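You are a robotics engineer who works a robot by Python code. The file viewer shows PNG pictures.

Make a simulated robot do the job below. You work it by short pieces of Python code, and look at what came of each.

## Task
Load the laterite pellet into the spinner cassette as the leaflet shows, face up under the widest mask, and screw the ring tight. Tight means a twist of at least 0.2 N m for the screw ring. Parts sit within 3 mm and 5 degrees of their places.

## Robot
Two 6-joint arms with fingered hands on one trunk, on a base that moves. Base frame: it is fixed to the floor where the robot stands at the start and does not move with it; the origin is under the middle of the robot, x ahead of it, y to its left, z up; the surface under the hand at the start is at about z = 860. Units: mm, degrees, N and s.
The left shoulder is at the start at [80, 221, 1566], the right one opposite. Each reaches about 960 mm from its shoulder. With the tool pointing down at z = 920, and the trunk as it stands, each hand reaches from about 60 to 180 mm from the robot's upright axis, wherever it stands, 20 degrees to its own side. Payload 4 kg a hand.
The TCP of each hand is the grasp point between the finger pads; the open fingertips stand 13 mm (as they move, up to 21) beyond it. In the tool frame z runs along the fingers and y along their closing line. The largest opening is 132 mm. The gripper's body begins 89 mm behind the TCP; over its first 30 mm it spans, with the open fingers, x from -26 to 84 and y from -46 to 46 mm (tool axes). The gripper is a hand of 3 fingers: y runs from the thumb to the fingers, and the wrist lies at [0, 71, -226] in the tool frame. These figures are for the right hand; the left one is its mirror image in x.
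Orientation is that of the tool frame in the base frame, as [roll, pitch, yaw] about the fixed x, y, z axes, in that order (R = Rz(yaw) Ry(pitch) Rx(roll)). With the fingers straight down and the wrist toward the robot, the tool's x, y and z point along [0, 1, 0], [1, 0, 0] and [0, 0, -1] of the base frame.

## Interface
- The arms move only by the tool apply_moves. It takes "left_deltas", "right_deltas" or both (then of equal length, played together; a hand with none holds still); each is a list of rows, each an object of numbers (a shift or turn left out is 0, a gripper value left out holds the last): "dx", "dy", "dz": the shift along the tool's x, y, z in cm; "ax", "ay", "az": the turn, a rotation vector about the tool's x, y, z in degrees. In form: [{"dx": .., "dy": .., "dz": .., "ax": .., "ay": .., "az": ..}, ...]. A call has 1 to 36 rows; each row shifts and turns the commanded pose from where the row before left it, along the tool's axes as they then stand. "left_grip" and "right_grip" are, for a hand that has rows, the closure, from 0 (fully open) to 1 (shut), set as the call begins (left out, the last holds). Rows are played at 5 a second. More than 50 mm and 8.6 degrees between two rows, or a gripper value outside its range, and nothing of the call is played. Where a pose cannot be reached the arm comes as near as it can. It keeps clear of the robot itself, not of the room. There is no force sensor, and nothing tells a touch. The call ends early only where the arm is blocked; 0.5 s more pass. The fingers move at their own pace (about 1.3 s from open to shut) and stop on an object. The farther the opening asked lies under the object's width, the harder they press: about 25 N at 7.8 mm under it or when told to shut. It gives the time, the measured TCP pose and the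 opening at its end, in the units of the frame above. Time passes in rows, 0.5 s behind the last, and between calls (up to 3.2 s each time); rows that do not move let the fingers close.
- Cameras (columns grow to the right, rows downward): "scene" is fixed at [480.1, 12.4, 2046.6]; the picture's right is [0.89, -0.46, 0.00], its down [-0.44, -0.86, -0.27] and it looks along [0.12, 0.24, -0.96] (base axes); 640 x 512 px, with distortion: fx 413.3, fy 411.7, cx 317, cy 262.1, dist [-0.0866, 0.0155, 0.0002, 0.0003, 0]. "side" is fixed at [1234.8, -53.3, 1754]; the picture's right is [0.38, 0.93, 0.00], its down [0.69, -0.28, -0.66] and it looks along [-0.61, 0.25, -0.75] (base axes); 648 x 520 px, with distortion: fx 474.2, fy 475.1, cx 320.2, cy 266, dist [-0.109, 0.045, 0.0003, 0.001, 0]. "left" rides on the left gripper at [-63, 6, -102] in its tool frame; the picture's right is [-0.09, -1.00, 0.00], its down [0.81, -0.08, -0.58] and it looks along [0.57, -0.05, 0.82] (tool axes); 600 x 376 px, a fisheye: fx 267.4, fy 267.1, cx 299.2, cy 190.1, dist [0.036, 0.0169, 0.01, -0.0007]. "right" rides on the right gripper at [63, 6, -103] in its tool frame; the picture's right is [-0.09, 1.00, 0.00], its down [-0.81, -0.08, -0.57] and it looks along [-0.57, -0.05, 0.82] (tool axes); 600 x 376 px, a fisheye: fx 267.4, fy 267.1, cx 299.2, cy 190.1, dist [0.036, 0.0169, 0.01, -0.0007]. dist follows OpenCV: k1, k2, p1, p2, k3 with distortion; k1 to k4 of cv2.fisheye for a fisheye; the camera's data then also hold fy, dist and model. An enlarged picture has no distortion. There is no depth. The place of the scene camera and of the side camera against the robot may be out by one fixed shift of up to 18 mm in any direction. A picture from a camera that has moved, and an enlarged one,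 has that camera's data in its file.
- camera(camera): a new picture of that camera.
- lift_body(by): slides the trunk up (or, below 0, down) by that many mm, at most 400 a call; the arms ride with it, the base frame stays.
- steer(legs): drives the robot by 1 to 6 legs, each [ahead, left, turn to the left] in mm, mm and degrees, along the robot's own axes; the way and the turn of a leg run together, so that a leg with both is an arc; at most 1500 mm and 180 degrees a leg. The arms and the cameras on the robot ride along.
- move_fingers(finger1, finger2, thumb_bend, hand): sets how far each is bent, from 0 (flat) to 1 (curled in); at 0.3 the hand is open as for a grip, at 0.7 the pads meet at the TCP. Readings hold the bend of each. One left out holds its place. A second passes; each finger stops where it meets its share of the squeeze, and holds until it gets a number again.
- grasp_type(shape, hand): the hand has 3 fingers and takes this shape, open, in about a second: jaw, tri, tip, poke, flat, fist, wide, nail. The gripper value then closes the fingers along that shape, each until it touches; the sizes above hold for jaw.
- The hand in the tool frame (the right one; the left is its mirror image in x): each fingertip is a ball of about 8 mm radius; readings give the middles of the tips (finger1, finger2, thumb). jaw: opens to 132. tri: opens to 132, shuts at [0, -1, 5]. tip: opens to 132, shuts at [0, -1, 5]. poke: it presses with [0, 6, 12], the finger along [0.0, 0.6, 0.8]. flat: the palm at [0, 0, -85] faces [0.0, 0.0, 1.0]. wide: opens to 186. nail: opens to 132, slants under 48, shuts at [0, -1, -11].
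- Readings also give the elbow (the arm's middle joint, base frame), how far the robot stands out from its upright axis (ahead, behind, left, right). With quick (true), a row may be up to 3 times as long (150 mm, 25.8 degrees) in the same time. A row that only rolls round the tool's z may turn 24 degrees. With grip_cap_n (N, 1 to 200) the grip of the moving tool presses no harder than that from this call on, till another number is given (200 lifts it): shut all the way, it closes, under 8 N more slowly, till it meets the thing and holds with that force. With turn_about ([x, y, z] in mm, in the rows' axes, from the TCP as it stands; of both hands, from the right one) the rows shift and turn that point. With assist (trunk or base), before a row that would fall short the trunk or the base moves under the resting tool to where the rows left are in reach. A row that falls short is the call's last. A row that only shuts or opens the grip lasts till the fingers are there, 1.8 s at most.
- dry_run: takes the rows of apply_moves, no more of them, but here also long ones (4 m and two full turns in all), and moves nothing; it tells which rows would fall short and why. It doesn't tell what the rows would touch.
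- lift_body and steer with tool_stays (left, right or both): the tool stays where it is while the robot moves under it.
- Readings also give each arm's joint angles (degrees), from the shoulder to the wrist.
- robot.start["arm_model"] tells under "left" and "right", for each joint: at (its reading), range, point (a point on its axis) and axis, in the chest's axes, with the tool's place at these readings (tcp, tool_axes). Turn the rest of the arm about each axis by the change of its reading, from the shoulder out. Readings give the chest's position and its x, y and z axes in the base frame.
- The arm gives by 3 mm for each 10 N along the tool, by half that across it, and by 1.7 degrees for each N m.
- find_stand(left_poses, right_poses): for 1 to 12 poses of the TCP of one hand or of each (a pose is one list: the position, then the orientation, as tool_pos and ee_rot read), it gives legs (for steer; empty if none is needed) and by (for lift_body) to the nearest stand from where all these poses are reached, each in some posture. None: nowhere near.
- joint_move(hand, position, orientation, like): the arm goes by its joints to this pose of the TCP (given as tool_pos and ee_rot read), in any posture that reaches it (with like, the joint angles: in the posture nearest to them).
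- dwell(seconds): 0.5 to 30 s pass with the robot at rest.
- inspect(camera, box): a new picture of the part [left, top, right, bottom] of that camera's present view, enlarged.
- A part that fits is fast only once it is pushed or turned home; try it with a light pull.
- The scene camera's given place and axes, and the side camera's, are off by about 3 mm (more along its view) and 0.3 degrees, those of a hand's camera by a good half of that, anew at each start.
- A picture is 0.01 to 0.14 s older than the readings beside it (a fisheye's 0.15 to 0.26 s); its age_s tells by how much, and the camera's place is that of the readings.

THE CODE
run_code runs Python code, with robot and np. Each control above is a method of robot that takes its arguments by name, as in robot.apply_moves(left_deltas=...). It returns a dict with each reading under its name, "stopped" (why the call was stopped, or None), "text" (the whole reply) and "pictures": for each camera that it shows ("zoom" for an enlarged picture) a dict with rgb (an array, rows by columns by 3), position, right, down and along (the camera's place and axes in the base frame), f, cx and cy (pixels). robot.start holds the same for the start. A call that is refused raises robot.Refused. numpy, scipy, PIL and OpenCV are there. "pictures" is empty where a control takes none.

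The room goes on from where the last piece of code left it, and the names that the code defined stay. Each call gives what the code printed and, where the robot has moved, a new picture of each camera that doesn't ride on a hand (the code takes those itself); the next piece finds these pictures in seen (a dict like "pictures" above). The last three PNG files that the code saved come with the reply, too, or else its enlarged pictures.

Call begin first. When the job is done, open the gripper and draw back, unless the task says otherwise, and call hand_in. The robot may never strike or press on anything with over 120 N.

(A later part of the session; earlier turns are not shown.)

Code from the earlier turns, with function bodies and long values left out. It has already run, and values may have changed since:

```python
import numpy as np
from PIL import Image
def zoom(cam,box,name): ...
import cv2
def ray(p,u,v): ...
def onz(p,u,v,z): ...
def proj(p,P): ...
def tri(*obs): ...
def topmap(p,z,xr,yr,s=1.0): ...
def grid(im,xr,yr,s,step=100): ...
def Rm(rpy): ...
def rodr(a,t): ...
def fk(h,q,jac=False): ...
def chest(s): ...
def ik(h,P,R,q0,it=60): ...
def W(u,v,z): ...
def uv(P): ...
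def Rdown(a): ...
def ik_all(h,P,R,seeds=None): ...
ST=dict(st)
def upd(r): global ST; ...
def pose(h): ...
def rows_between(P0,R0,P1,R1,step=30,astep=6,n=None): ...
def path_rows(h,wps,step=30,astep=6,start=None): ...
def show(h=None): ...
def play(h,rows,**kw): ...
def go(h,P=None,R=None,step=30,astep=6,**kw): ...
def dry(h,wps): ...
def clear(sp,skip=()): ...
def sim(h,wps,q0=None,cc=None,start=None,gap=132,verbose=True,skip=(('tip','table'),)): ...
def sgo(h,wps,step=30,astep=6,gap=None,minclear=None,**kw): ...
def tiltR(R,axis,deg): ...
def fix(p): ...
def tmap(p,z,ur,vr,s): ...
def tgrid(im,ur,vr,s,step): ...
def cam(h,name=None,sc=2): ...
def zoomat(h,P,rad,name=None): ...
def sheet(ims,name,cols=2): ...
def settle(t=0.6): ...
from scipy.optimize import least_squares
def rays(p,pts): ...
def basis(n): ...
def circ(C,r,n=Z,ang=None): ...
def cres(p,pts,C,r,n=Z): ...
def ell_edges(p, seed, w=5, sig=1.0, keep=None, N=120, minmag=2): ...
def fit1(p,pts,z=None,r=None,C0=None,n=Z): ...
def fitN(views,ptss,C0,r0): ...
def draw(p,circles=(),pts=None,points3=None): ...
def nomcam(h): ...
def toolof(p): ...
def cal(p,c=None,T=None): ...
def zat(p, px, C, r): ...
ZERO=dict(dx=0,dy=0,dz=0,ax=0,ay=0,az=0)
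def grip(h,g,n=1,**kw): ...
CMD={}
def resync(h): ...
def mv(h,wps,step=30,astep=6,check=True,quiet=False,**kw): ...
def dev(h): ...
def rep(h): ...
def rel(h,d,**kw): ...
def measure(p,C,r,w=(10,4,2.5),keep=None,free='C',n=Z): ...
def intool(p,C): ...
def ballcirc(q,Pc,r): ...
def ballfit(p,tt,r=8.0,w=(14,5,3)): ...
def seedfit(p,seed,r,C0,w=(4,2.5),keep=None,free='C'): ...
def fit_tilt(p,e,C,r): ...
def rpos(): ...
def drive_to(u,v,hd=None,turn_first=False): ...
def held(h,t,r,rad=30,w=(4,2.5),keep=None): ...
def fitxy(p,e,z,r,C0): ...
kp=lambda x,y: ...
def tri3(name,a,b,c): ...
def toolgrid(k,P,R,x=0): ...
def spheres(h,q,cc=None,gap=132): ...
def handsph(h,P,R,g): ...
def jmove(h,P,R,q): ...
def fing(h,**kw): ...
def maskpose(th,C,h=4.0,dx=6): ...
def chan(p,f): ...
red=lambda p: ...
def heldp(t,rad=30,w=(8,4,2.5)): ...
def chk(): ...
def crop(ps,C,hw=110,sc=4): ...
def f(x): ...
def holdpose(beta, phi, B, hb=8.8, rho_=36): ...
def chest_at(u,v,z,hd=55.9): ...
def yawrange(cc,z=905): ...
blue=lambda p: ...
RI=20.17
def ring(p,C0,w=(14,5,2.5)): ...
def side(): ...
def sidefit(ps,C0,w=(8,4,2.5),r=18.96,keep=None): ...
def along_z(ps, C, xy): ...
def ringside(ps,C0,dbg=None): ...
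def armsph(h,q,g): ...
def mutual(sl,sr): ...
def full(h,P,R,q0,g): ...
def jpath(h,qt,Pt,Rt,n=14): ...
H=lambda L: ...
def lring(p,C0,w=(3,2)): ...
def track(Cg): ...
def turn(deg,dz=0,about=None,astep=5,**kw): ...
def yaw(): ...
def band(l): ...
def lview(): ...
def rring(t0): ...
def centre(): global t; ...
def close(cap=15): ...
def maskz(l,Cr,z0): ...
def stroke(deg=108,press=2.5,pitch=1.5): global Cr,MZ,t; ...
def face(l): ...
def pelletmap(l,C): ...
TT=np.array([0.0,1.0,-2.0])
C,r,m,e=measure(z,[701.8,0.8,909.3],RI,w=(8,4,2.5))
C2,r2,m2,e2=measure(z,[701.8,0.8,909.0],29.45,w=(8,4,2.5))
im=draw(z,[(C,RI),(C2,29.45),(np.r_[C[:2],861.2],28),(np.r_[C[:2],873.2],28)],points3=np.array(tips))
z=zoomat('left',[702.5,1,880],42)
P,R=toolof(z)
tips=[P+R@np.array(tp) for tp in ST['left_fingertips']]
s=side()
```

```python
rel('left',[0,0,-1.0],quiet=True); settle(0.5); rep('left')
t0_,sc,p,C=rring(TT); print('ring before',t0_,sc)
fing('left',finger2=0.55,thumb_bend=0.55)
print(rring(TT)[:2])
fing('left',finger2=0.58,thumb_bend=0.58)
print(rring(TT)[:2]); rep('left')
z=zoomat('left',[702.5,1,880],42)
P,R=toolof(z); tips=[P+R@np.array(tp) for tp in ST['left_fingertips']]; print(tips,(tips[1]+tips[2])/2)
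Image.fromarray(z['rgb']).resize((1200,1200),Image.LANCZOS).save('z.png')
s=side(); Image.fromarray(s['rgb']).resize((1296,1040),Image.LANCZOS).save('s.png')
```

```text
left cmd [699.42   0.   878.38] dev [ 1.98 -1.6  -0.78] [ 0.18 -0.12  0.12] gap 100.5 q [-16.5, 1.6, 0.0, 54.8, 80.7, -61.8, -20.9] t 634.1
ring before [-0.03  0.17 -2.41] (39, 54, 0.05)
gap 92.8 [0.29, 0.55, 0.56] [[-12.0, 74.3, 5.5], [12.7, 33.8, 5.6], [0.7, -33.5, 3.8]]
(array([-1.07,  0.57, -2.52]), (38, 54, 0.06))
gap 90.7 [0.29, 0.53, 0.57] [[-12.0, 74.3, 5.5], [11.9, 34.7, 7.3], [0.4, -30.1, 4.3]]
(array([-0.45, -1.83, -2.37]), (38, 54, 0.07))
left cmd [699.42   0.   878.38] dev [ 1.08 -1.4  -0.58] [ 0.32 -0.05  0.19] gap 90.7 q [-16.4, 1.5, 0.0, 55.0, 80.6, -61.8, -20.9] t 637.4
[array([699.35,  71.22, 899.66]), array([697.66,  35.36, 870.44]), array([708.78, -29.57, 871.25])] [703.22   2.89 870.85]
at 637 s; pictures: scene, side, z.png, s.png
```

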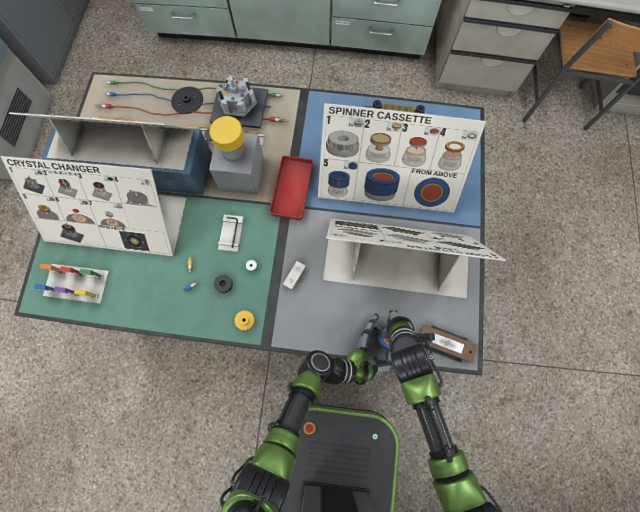

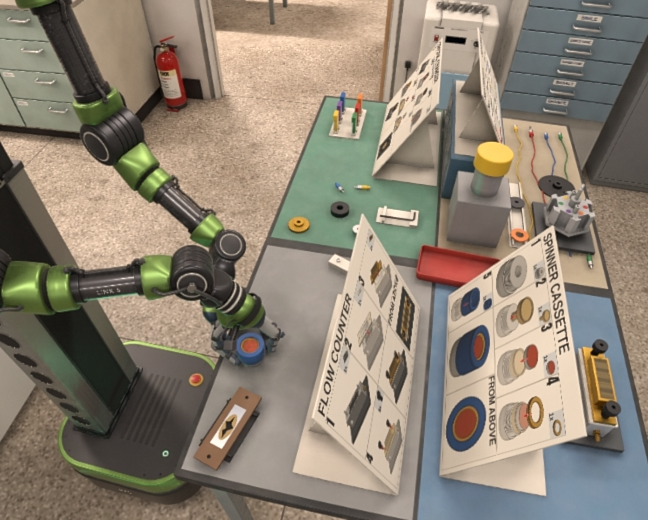

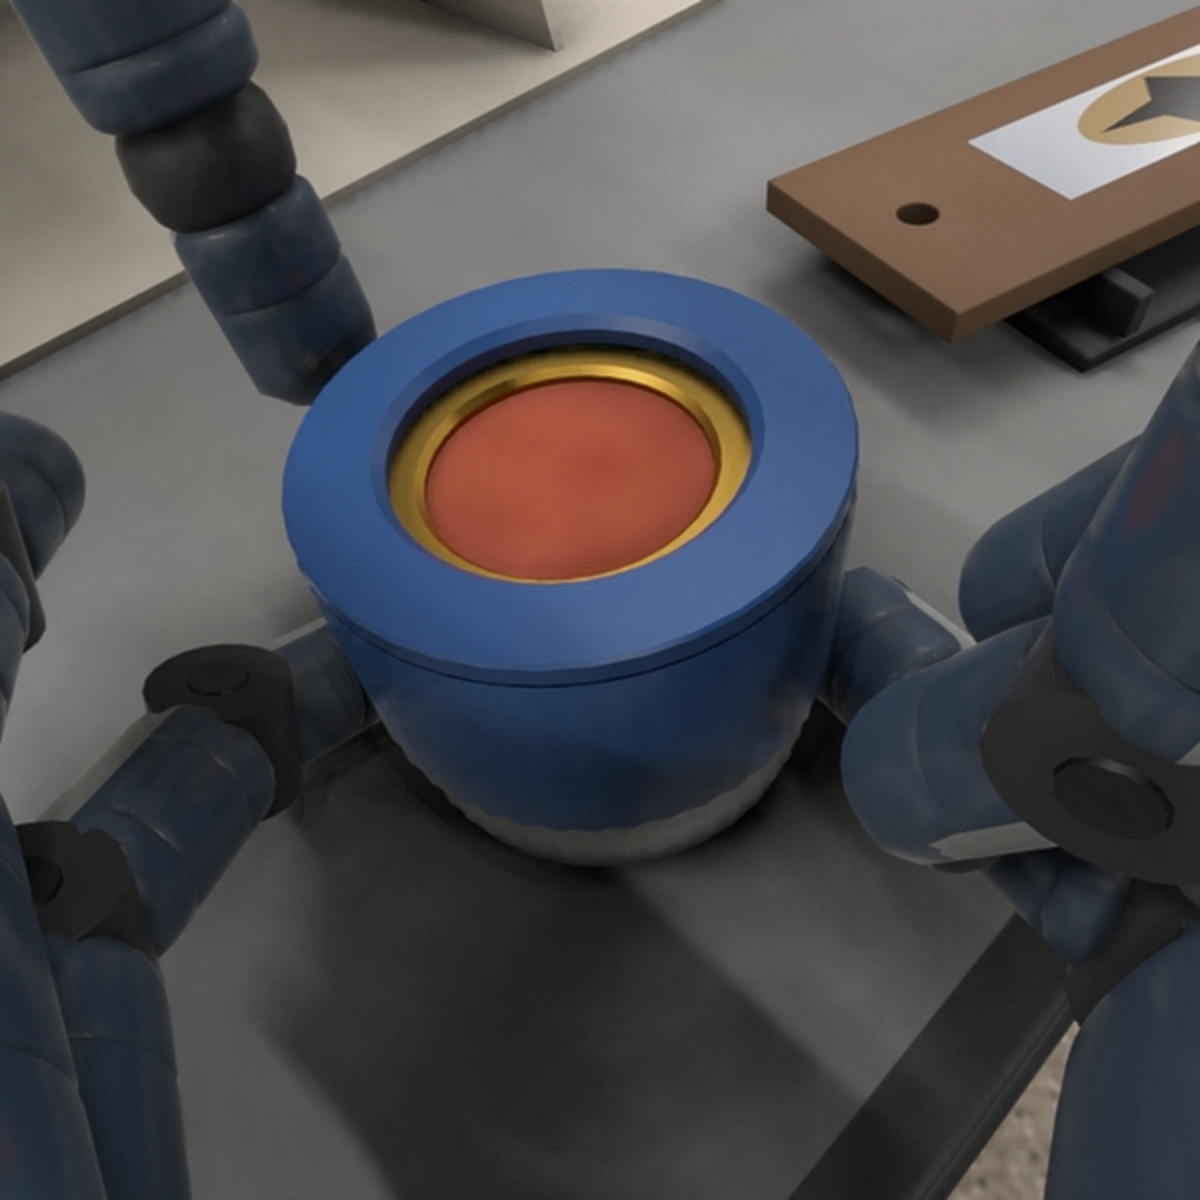

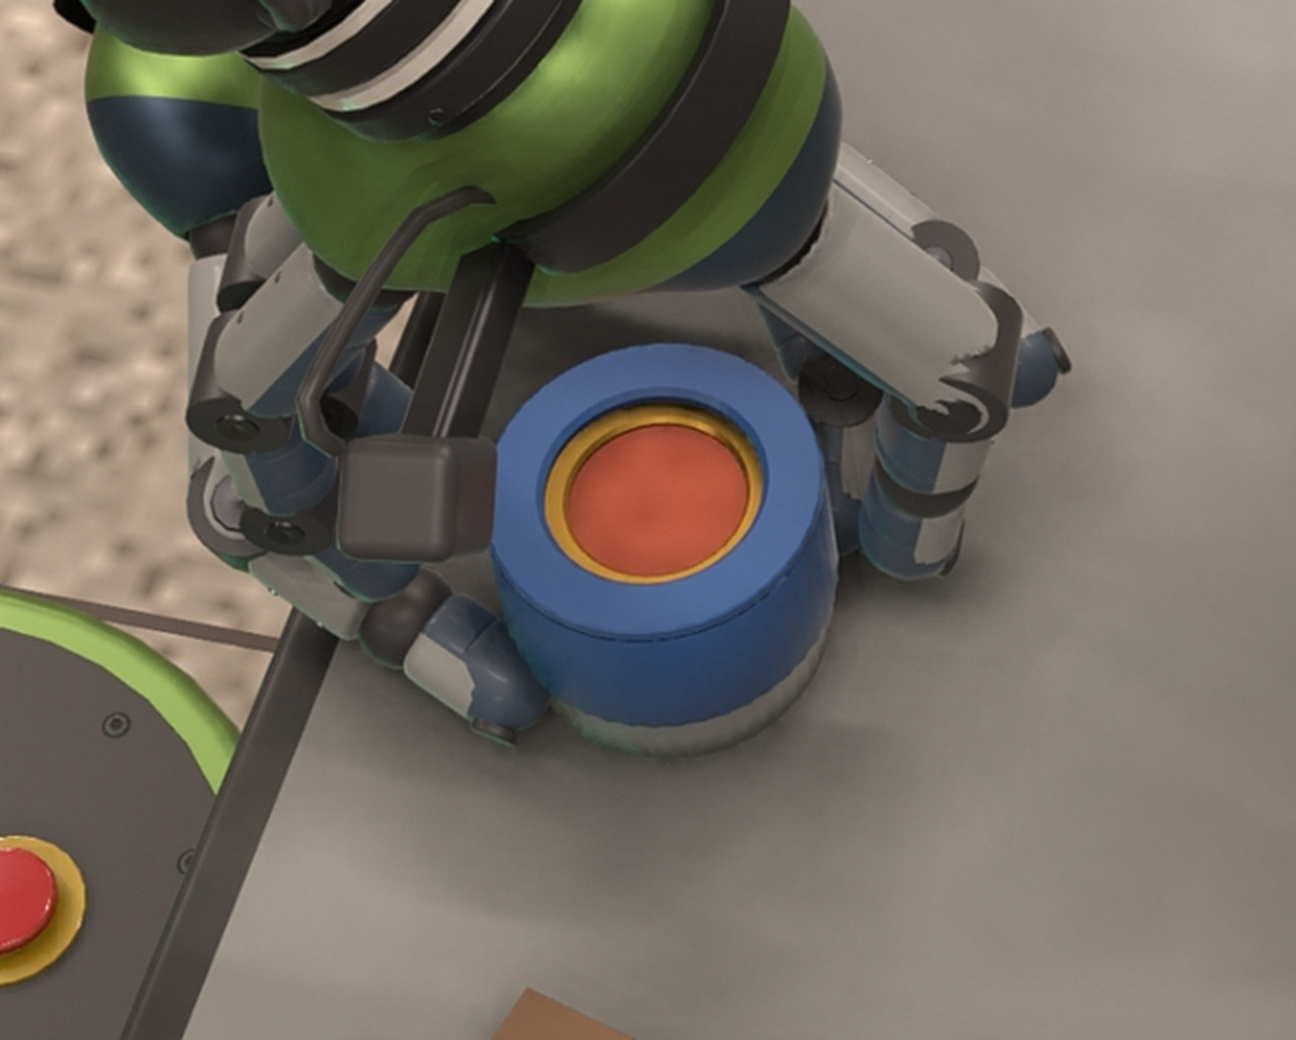

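```python
t=np.array([-0.45,-1.83,-2.37]); centre(); settle(0.5)
tt,sc,p,C=rring(TT); print(tt,sc,C); rep('right'); print(yaw())
pr=cam('right','r.png')
z=zoomat('left',[702.5-27,3-6,872],14); Image.fromarray(z['rgb']).resize((1200,1200),Image.LANCZOS).save('z.png'); print(z['rgb'].shape,z['f'])
```

```text
[-1.35  0.9  -2.06] (38, 54, 0.08) [704.59   2.99 908.57]
right cmd [704.08  -1.56 901.  ] dev [2.02 4.66 5.8 ] [ 0.45  0.   -0.  ] gap 76.1 q [-23.9, -1.5, 0.0, 88.3, -13.7, -48.3, -158.3] t 638.4
188.0
(600, 600, 3) 1473.9
at 638 s; pictures: scene, side, r.png, z.png
```

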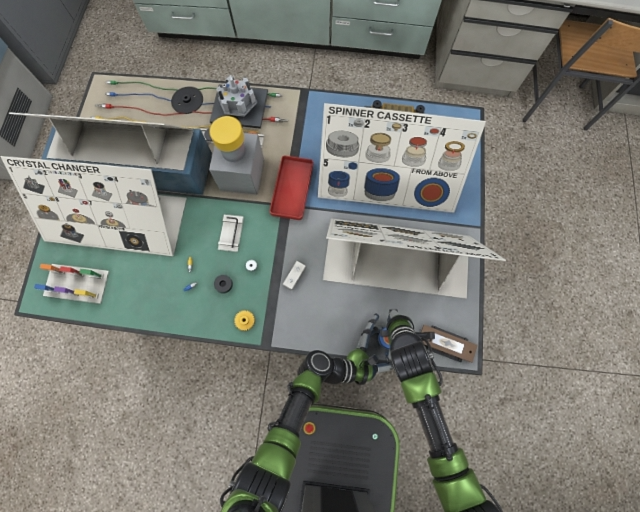

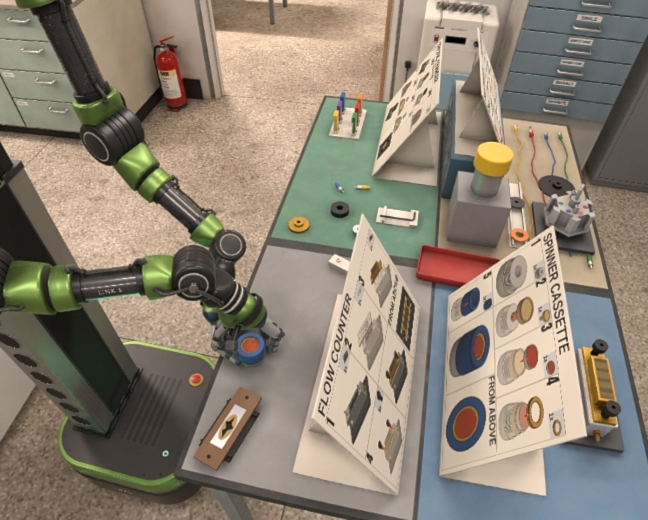

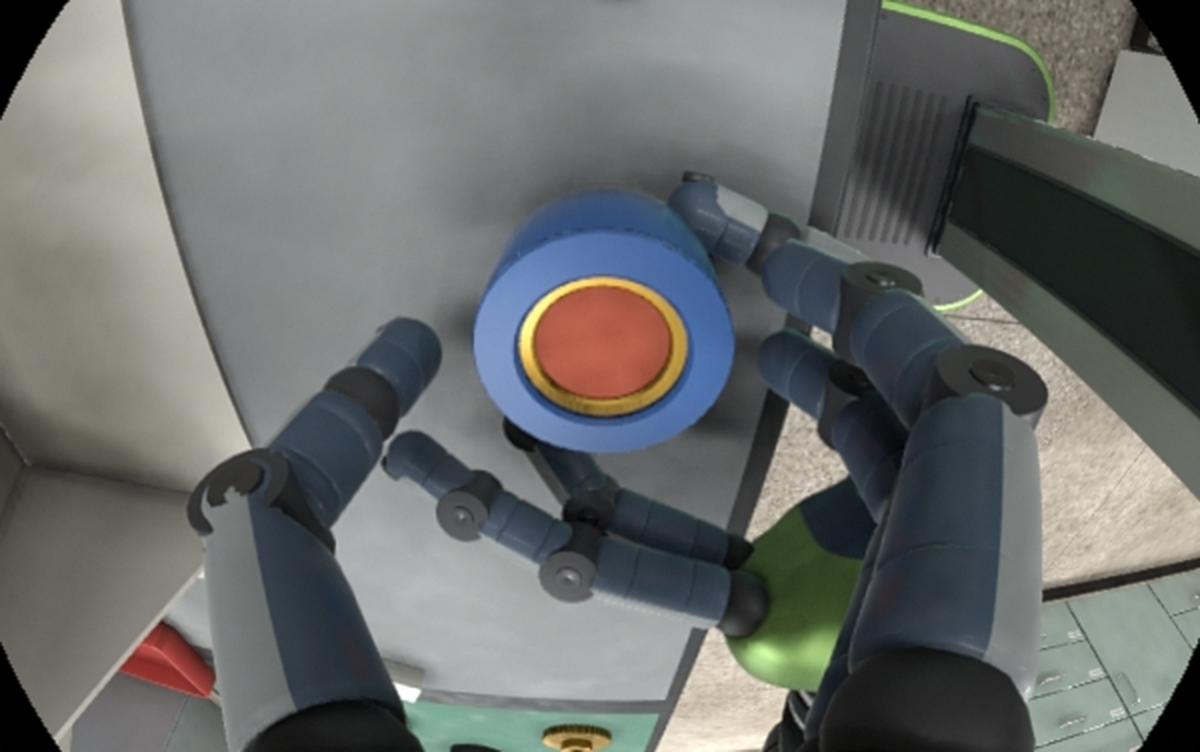

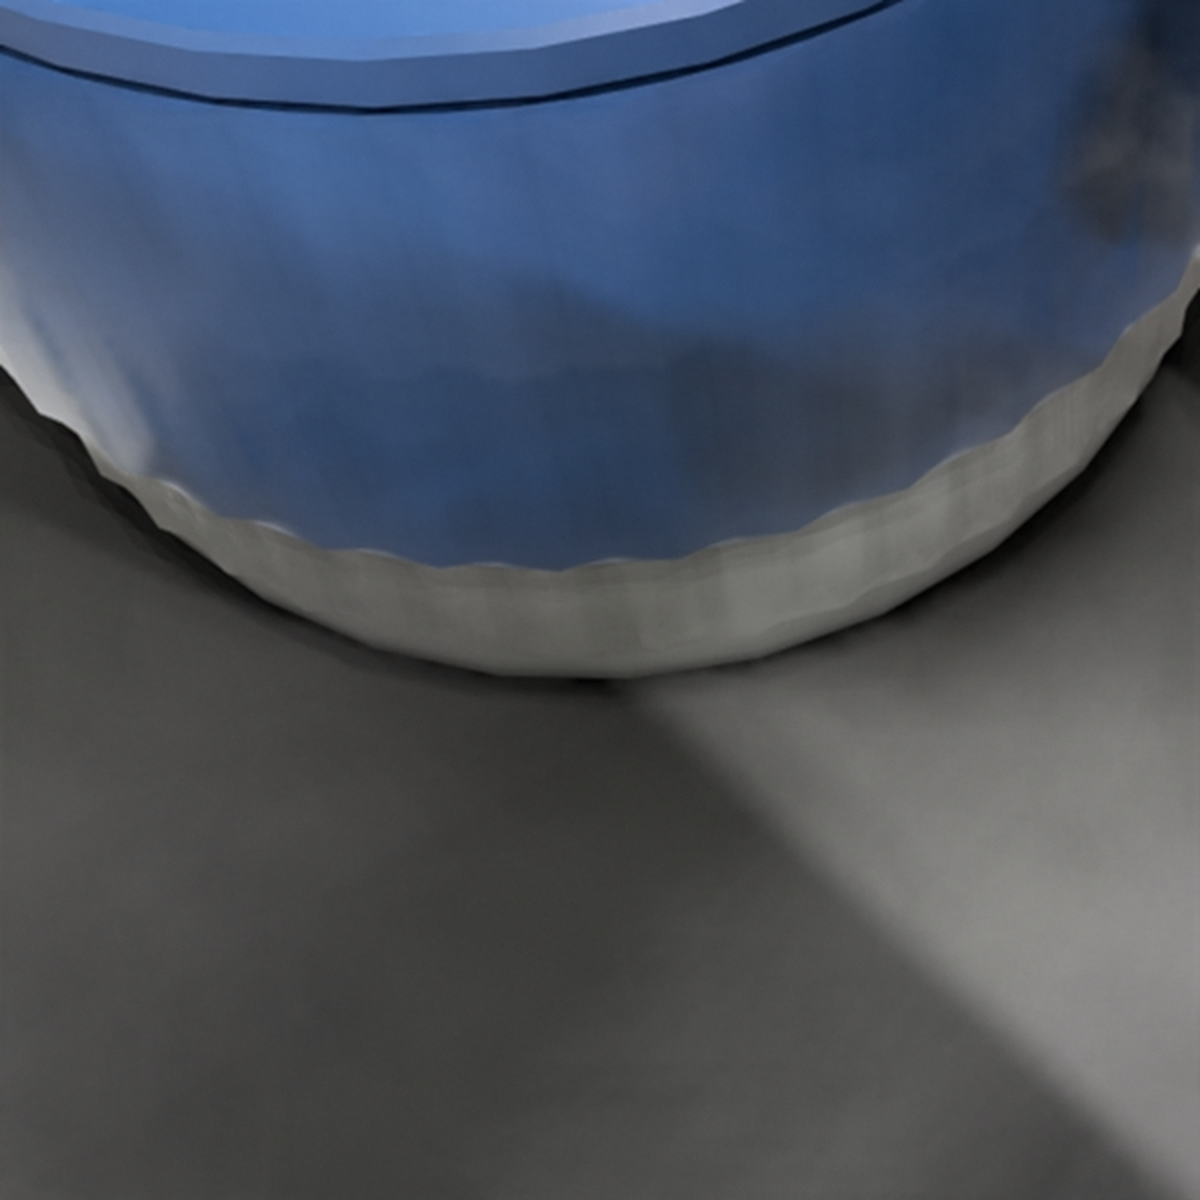

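```python
t=tt.copy(); centre(); settle(0.5)
tt,sc,p,C=rring(TT); print(tt,sc,C)
def state(tag=''):
    dl,al=dev('left'); dr,ar=dev('right')
    print(tag,'yaw %.1f'%yaw(),'R dev',dr,ar,'gap',ST['right_finger_gap'],'| L dev',dl,al)
    print('     R tips',ST['right_fingertips'],' L tips',ST['left_fingertips'][1:],ST['left_bend'])
BOX=None
def kview():
    return dict(robot.inspect(camera='left',box=BOX)['pictures']['zoom'])
pf=fix(robot.camera(camera='left')['pictures']['left']); c=proj(pf,[704.5-27,3-6,876])[0]; print(c)
BOX=[int(c[0]-50),int(c[1]-38),int(c[0]+50),int(c[1]+25)]
state('open'); K=[kview()]
close(20); state('closed'); K.append(kview())
tt,sc,p,C=rring(TT); print(tt,sc,C)
print(K[0]['rgb'].shape)
sheet(K,'k.png',cols=1)
```

```text
[ 0.55  0.9  -1.65] (38, 54, 0.08) [704.48   3.21 907.91]
[294.39 222.65]
open yaw 188.0 R dev [1.59 5.26 6.24] [ 0.45  0.   -0.  ] gap 76.1 | L dev [ 1.08 -1.2  -0.58] [ 0.32 -0.05  0.19]
     R tips [[11.9, 45.2, 4.8], [-11.4, 44.5, 5.5], [0.4, -47.3, 3.6]]  L tips [[11.9, 34.7, 7.3], [0.4, -30.1, 4.3]] [0.29, 0.53, 0.57]
closed yaw 188.0 R dev [0.39 5.26 5.64] [ 0.09 -0.04 -0.  ] gap 52.4 | L dev [ 0.98  1.4  -0.18] [ 0.34 -0.16  0.19]
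     R tips [[12.0, 33.9, 5.1], [-12.3, 33.8, 5.2], [0.5, -34.0, 4.2]]  L tips [[11.7, 32.5, 6.8], [0.1, -33.6, 5.9]] [0.29, 0.55, 0.57]
[ 0.39  1.52 -1.95] (40, 54, 0.1) [703.72   2.48 908.09]
(600, 600, 3)
at 642 s; pictures: scene, side, k.png
```

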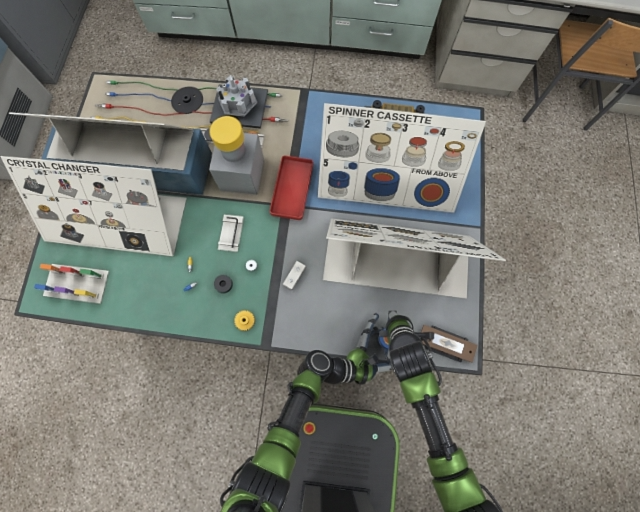

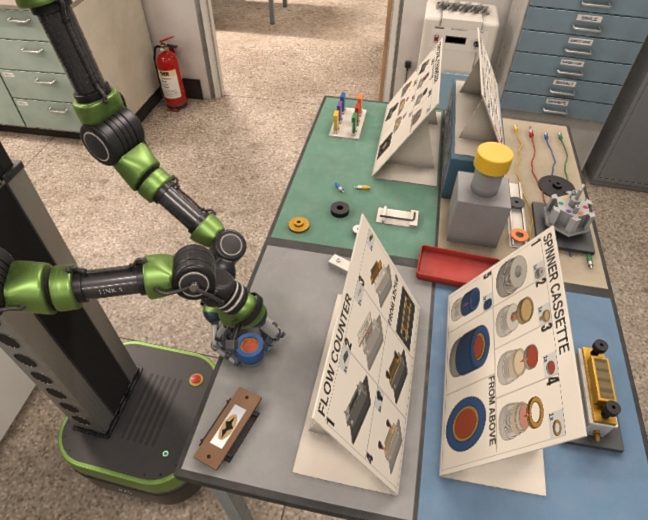

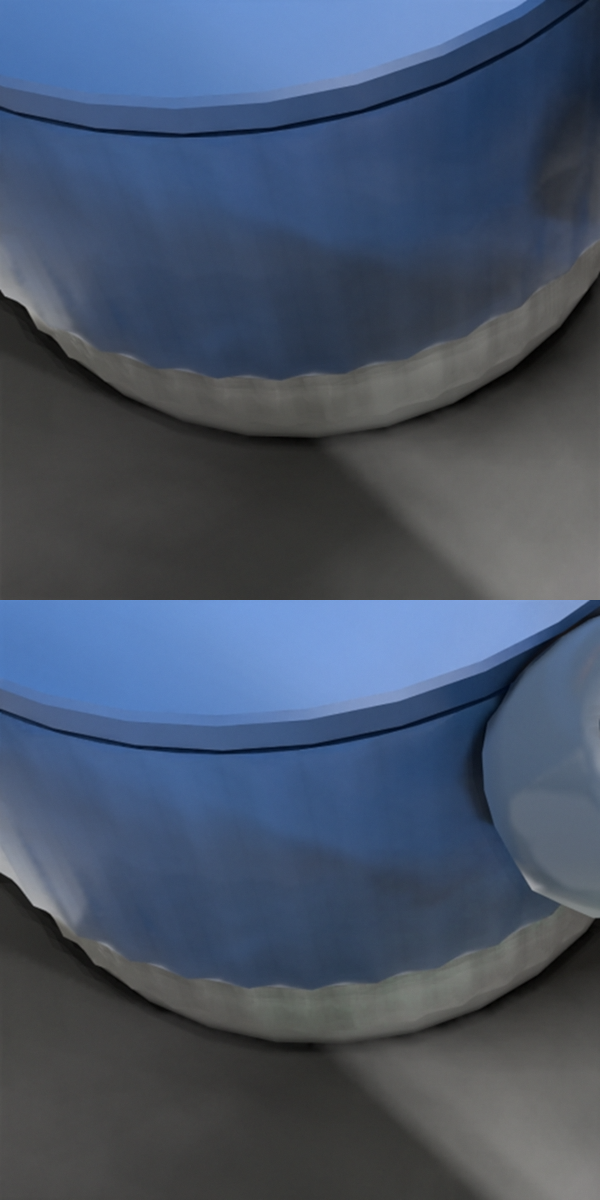

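```python
t=tt.copy()
fing('left',finger2=0.62,thumb_bend=0.59); state('firm'); K=[kview()]
for i in range(5):
    turn(2,about=t[:2]); settle(0.5); state('step %d'%i); K.append(kview())
    if abs(dev('right')[1][2])>1.6: break
sheet([k['rgb'][60:480] for k in K],'k.png',cols=2)
pr=cam('right','r.png')
```

```text
gap 86.5 [0.29, 0.51, 0.59] [[-12.0, 74.3, 5.5], [11.3, 37.6, 8.2], [-0.3, -25.5, 3.8]]
firm yaw 188.0 R dev [-0.21  8.56  6.34] [ 0.4   0.13 -0.1 ] gap 51.8 | L dev [ 1.18 -2.8  -2.18] [ 0.32 -0.05  0.19]
     R tips [[12.0, 33.0, 5.5], [-12.3, 33.8, 5.2], [-0.1, -34.7, 3.8]]  L tips [[11.3, 37.6, 8.2], [-0.3, -25.5, 3.8]] [0.29, 0.51, 0.59]
step 0 yaw 186.0 R dev [-0.17  8.67  6.44] [0.37 0.26 0.5 ] gap 51.8 | L dev [ 1.18 -2.9  -2.18] [ 0.31  0.06 -0.1 ]
     R tips [[12.0, 33.0, 5.5], [-12.3, 33.8, 5.2], [-0.1, -34.7, 3.8]]  L tips [[11.3, 37.6, 8.2], [-0.3, -25.5, 3.8]] [0.29, 0.51, 0.59]
step 1 yaw 184.0 R dev [-0.32  6.98  5.94] [0.41 0.11 0.2 ] gap 51.5 | L dev [ 1.38 -3.1  -2.28] [ 0.35  0.04 -0.21]
     R tips [[12.0, 33.0, 5.5], [-12.3, 33.8, 5.2], [-0.1, -34.7, 3.8]]  L tips [[12.1, 39.2, 7.1], [-0.3, -25.5, 3.8]] [0.29, 0.51, 0.59]
step 2 yaw 182.0 R dev [0.13 7.   6.14] [0.41 0.09 0.5 ] gap 51.5 | L dev [ 1.78 -1.8  -1.18] [ 0.39  0.03 -0.21]
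     R tips [[12.0, 33.0, 5.5], [-12.3, 33.8, 5.2], [-0.1, -34.7, 3.8]]  L tips [[12.1, 39.2, 7.1], [-0.7, -25.4, 4.0]] [0.29, 0.51, 0.6]
step 3 yaw 180.0 R dev [1.78 7.42 6.74] [0.64 0.05 0.4 ] gap 51.5 | L dev [ 1.78 -1.8  -1.18] [ 0.23  0.08 -0.28]
     R tips [[12.0, 33.0, 5.5], [-12.3, 33.8, 5.2], [-0.1, -34.7, 3.8]]  L tips [[12.1, 39.2, 7.1], [-0.4, -25.5, 3.3]] [0.29, 0.51, 0.6]
step 4 yaw 178.0 R dev [1.43 7.24 6.44] [ 0.72 -0.03  0.8 ] gap 51.5 | L dev [ 1.48 -1.9  -1.48] [ 0.23  0.08 -0.28]
     R tips [[12.0, 33.0, 5.5], [-12.3, 33.8, 5.2], [-0.1, -34.7, 3.8]]  L tips [[12.1, 39.2, 7.1], [-0.4, -25.5, 3.3]] [0.29, 0.51, 0.6]
at 649 s; pictures: scene, side, k.png, r.png
```

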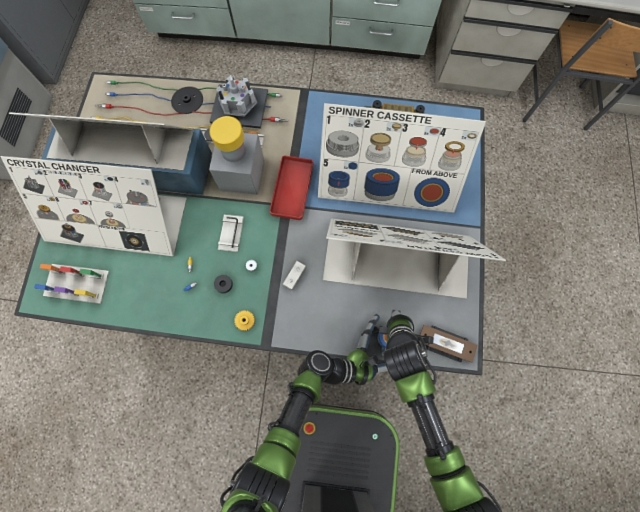

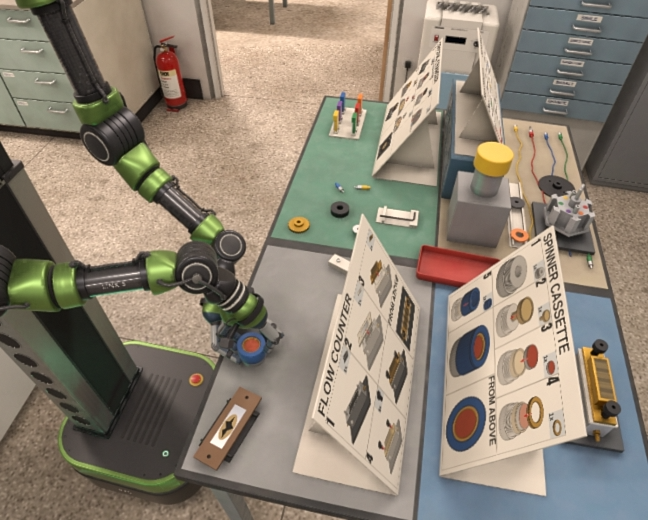

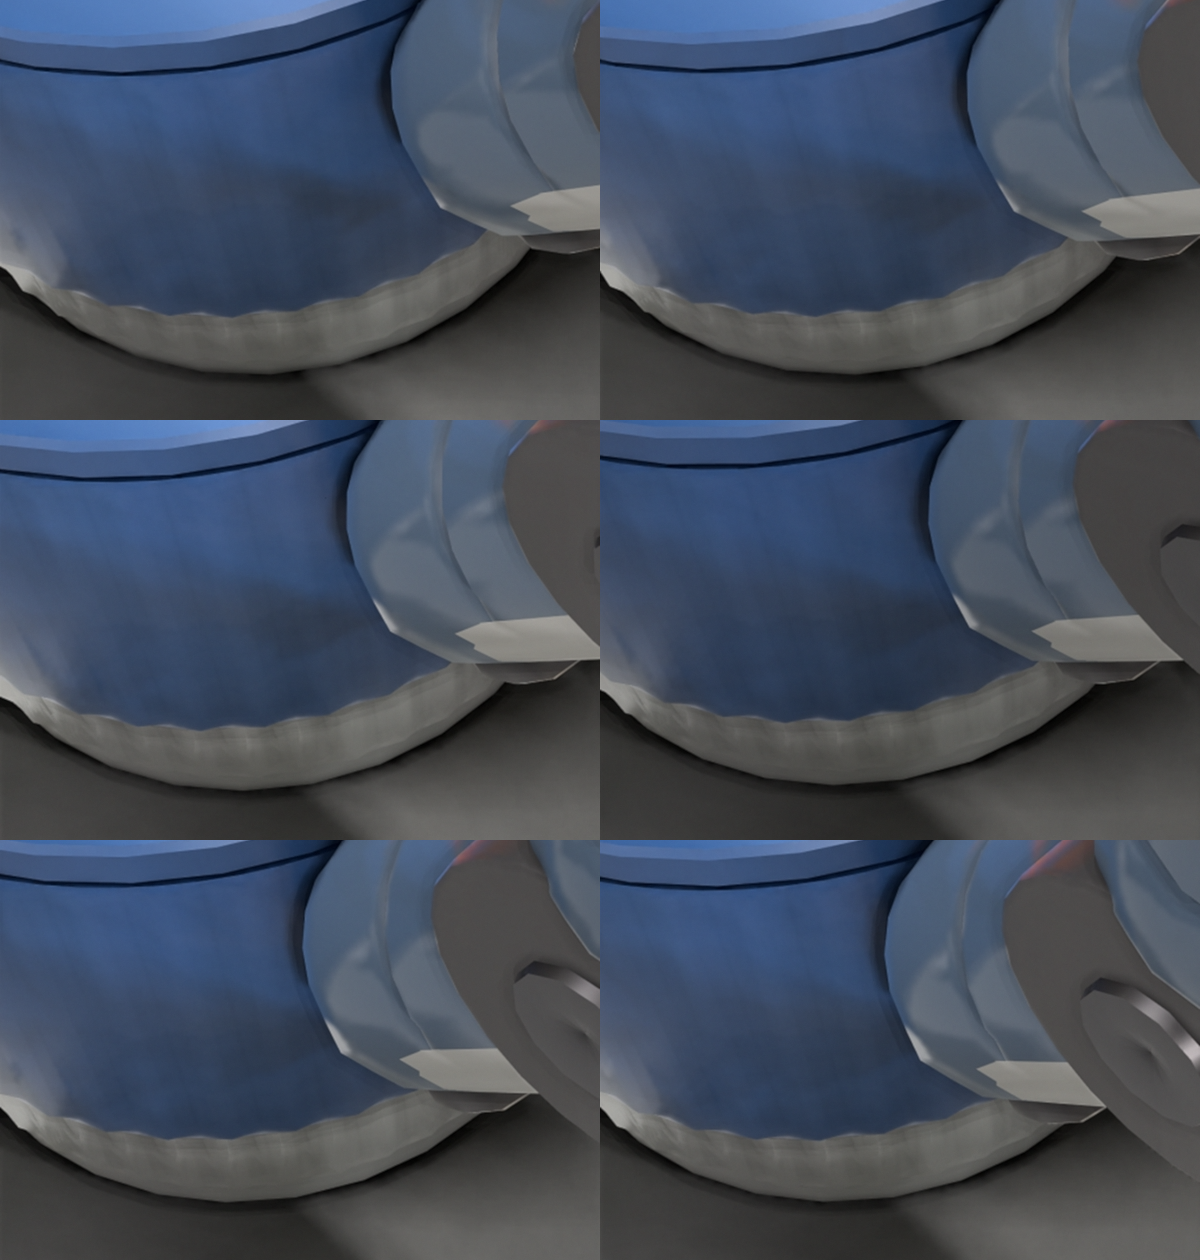

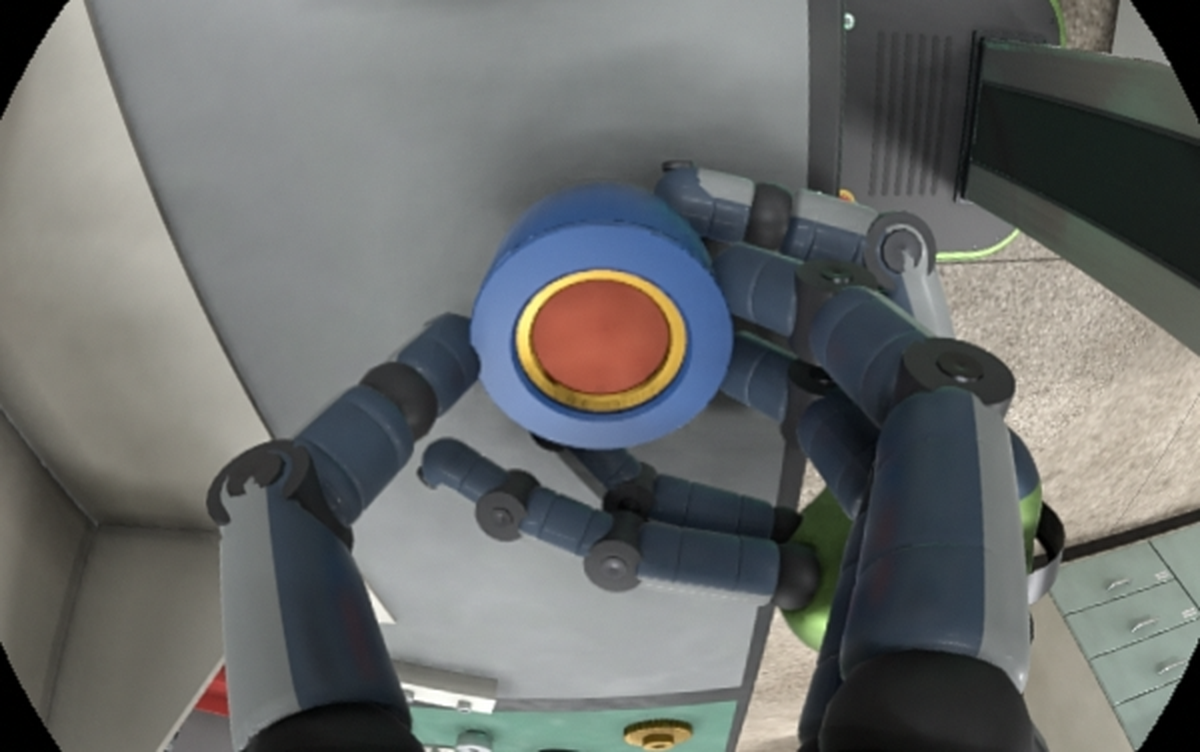

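```python
from scipy.ndimage import gaussian_filter
def edges(k):
    a=gaussian_filter(k['rgb'].astype(float),(0.8,0.8,0))
    br=(a[...,2]-a[...,0])/(a.sum(2)+1); lum=a.sum(2)
    xs=np.arange(70,400); e1=[];e2=[]
    for x in xs:
        col=br[300:470,x]; g=col[:-2]-col[2:]; i=g.argmax()
        d=(g[i-1]-g[i+1])/(2*(g[i-1]-2*g[i]+g[i+1])) if 0<i<len(g)-1 else 0
        y1=301+i+d; e1.append(y1)
        y0=int(y1)+10; col=np.log(lum[y0:y0+75,x]); g=col[:-2]-col[2:]; i=g.argmax()
        d=(g[i-1]-g[i+1])/(2*(g[i-1]-2*g[i]+g[i+1])) if 0<i<len(g)-1 else 0
        e2.append(y0+1+i+d)
    return xs,np.array(e1),np.array(e2)
def phase(k,xs,ys,r,z,Ns):
    q=dict(k); pts=np.stack([xs,ys],1).astype(float)
    o,d=rays(q,pts); X=(o+d*((z-o[2])/d[:,2])[:,None] if np.ndim(o)==1 else o+d*((z-o[:,2])/d[:,2])[:,None])[:,:2]
    s=least_squares(lambda c:np.linalg.norm(X-c,axis=1)-r,[704.5,5],loss='soft_l1',f_scale=0.1); c=s.x
    ang=np.degrees(np.arctan2(*(X-c).T[::-1]))%360; rr=np.linalg.norm(X-c,axis=1)-r
    rr=rr-np.polyval(np.polyfit(ang,rr,4),ang); rr=np.clip(rr,-0.35,0.35)
    return c,ang,rr
import matplotlib
```

```text
Traceback (most recent call last):
  File "code107", line 21, in <module>
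    import matplotlib
ModuleNotFoundError: No module named 'matplotlib'
at 649 s; pictures: none, as the robot has not moved
```

```python
def plotk(K,name='plot.png'):
    im=np.full((len(K)*110+20,1300,3),255,np.uint8); out=[]
    for i,k in enumerate(K):
        k=dict(k)
        for kk in('position','right','down','along'): k[kk]=K[0][kk]
        xs,e1,e2=edges(k); row=[]
        for ys,r,z,col,off in ((e1,29.4,877,(0,0,255),35),(e2,27.8,861.6,(200,0,0),85)):
            c,ang,rr=phase(k,xs,ys,r,z,None)
            cv2.polylines(im,[np.stack([(ang-150)*14,i*110+off-rr*110],1).astype(np.int32)],False,col,1)
            best=max(((abs(np.mean(rr*np.exp(-1j*N*np.radians(ang)))),N) for N in range(20,60)))
            row.append((c,best[1],round(best[0],3),ang,rr))
        out.append(row)
    for a in range(150,245,10): cv2.line(im,((a-150)*14,0),((a-150)*14,im.shape[0]),(200,200,200),1)
    Image.fromarray(im).save(name); return out
o=plotk(K)
for r in o: print([x[:3] for x in r])
```

```text
[(array([702.34,   5.87]), 43, np.float64(0.087)), (array([703.18,   5.73]), 31, np.float64(0.021))]
[(array([702.32,   6.47]), 43, np.float64(0.087)), (array([703.09,   6.28]), 32, np.float64(0.025))]
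[(array([702.74,   6.68]), 42, np.float64(0.082)), (array([703.36,   6.62]), 32, np.float64(0.023))]
[(array([703.32,   6.83]), 43, np.float64(0.083)), (array([703.76,   6.9 ]), 34, np.float64(0.024))]
[(array([703.47,   7.13]), 42, np.float64(0.084)), (array([703.95,   7.19]), 32, np.float64(0.028))]
[(array([703.4 ,   7.19]), 41, np.float64(0.076)), (array([704.  ,   7.23]), 33, np.float64(0.029))]
at 649 s; pictures: plot.png
```

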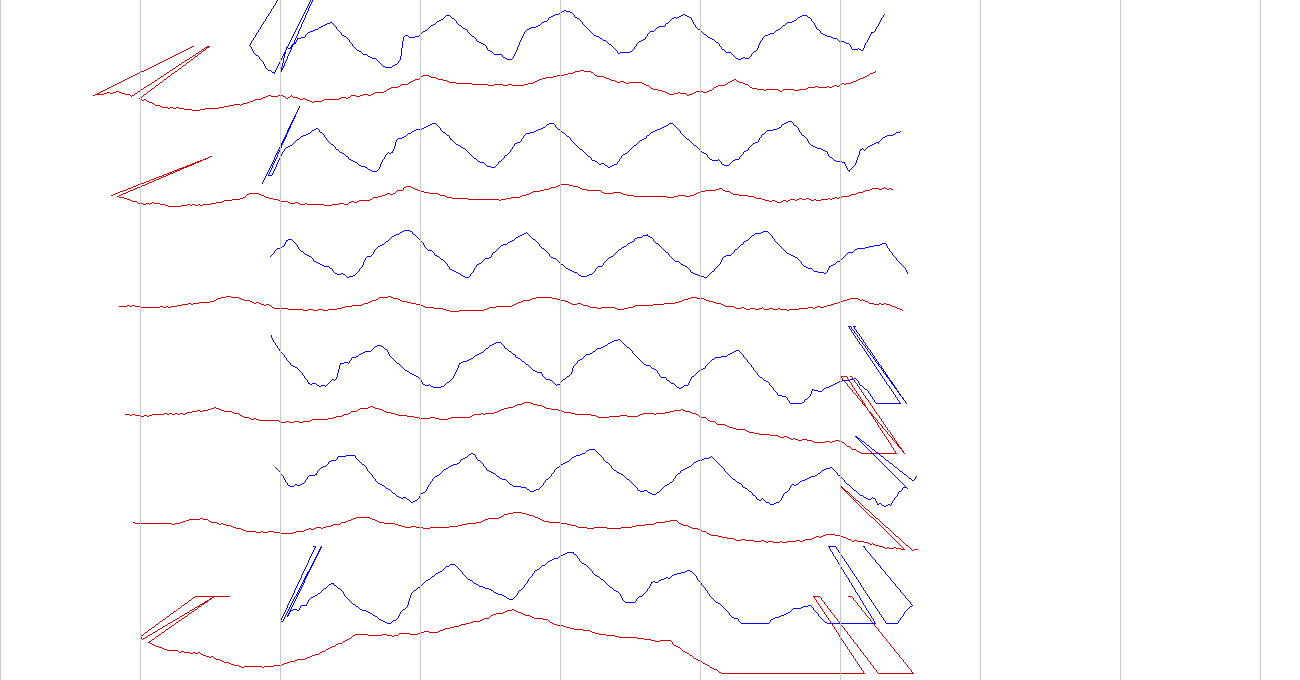

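```python
def edges(k,x0=90,x1=330):
    a=gaussian_filter(k['rgb'].astype(float),(0.8,0.8,0))
    br=(a[...,2]-a[...,0])/(a.sum(2)+1); lum=a.sum(2)
    xs=np.arange(x0,x1); e1=[];e2=[]
    for x in xs:
        col=br[300:470,x]; g=col[:-2]-col[2:]; i=g.argmax()
        d=(g[i-1]-g[i+1])/(2*(g[i-1]-2*g[i]+g[i+1])) if 0<i<len(g)-1 else 0
        y1=301+i+d; e1.append(y1)
        y0=int(y1)+10; col=np.log(lum[y0:y0+75,x]); g=col[:-2]-col[2:]; i=g.argmax()
        d=(g[i-1]-g[i+1])/(2*(g[i-1]-2*g[i]+g[i+1])) if 0<i<len(g)-1 else 0
        e2.append(y0+1+i+d)
    return xs,np.array(e1),np.array(e2)
for i in range(5,8):
    turn(2,about=t[:2]); settle(0.5); state('step %d'%i); K.append(kview())
    if dev('right')[1][2]>1.15 or dev('left')[1][2]<-0.8: break
o=plotk(K)
sheet([k['rgb'][60:480] for k in K[-4:]],'k.png',cols=2)
pr=cam('right','r.png')
```

```text
step 5 yaw 176.0 R dev [1.28 7.46 6.44] [0.31 0.39 0.6 ] gap 51.5 | L dev [ 1.28 -2.   -1.48] [ 0.23  0.08 -0.28]
     R tips [[12.0, 33.0, 5.5], [-12.3, 33.8, 5.2], [-0.1, -34.7, 3.8]]  L tips [[12.1, 39.2, 7.1], [-0.4, -25.5, 3.3]] [0.29, 0.51, 0.6]
step 6 yaw 174.0 R dev [1.93 7.88 6.54] [0.48 0.25 0.5 ] gap 51.5 | L dev [ 1.48 -1.7  -1.48] [ 0.23  0.07 -0.38]
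     R tips [[12.0, 33.0, 5.5], [-12.3, 33.8, 5.2], [-0.1, -34.7, 3.8]]  L tips [[12.1, 39.2, 7.1], [-0.4, -25.5, 3.3]] [0.29, 0.51, 0.6]
step 7 yaw 172.0 R dev [1.78 7.51 6.54] [0.83 0.32 0.7 ] gap 51.5 | L dev [ 1.28 -2.   -1.58] [ 0.23  0.07 -0.38]
     R tips [[12.0, 33.0, 5.5], [-12.3, 33.8, 5.2], [-0.1, -34.7, 3.8]]  L tips [[12.1, 39.2, 7.1], [-0.4, -25.5, 3.3]] [0.29, 0.51, 0.6]
at 652 s; pictures: scene, side, plot.png, k.png, r.png
```

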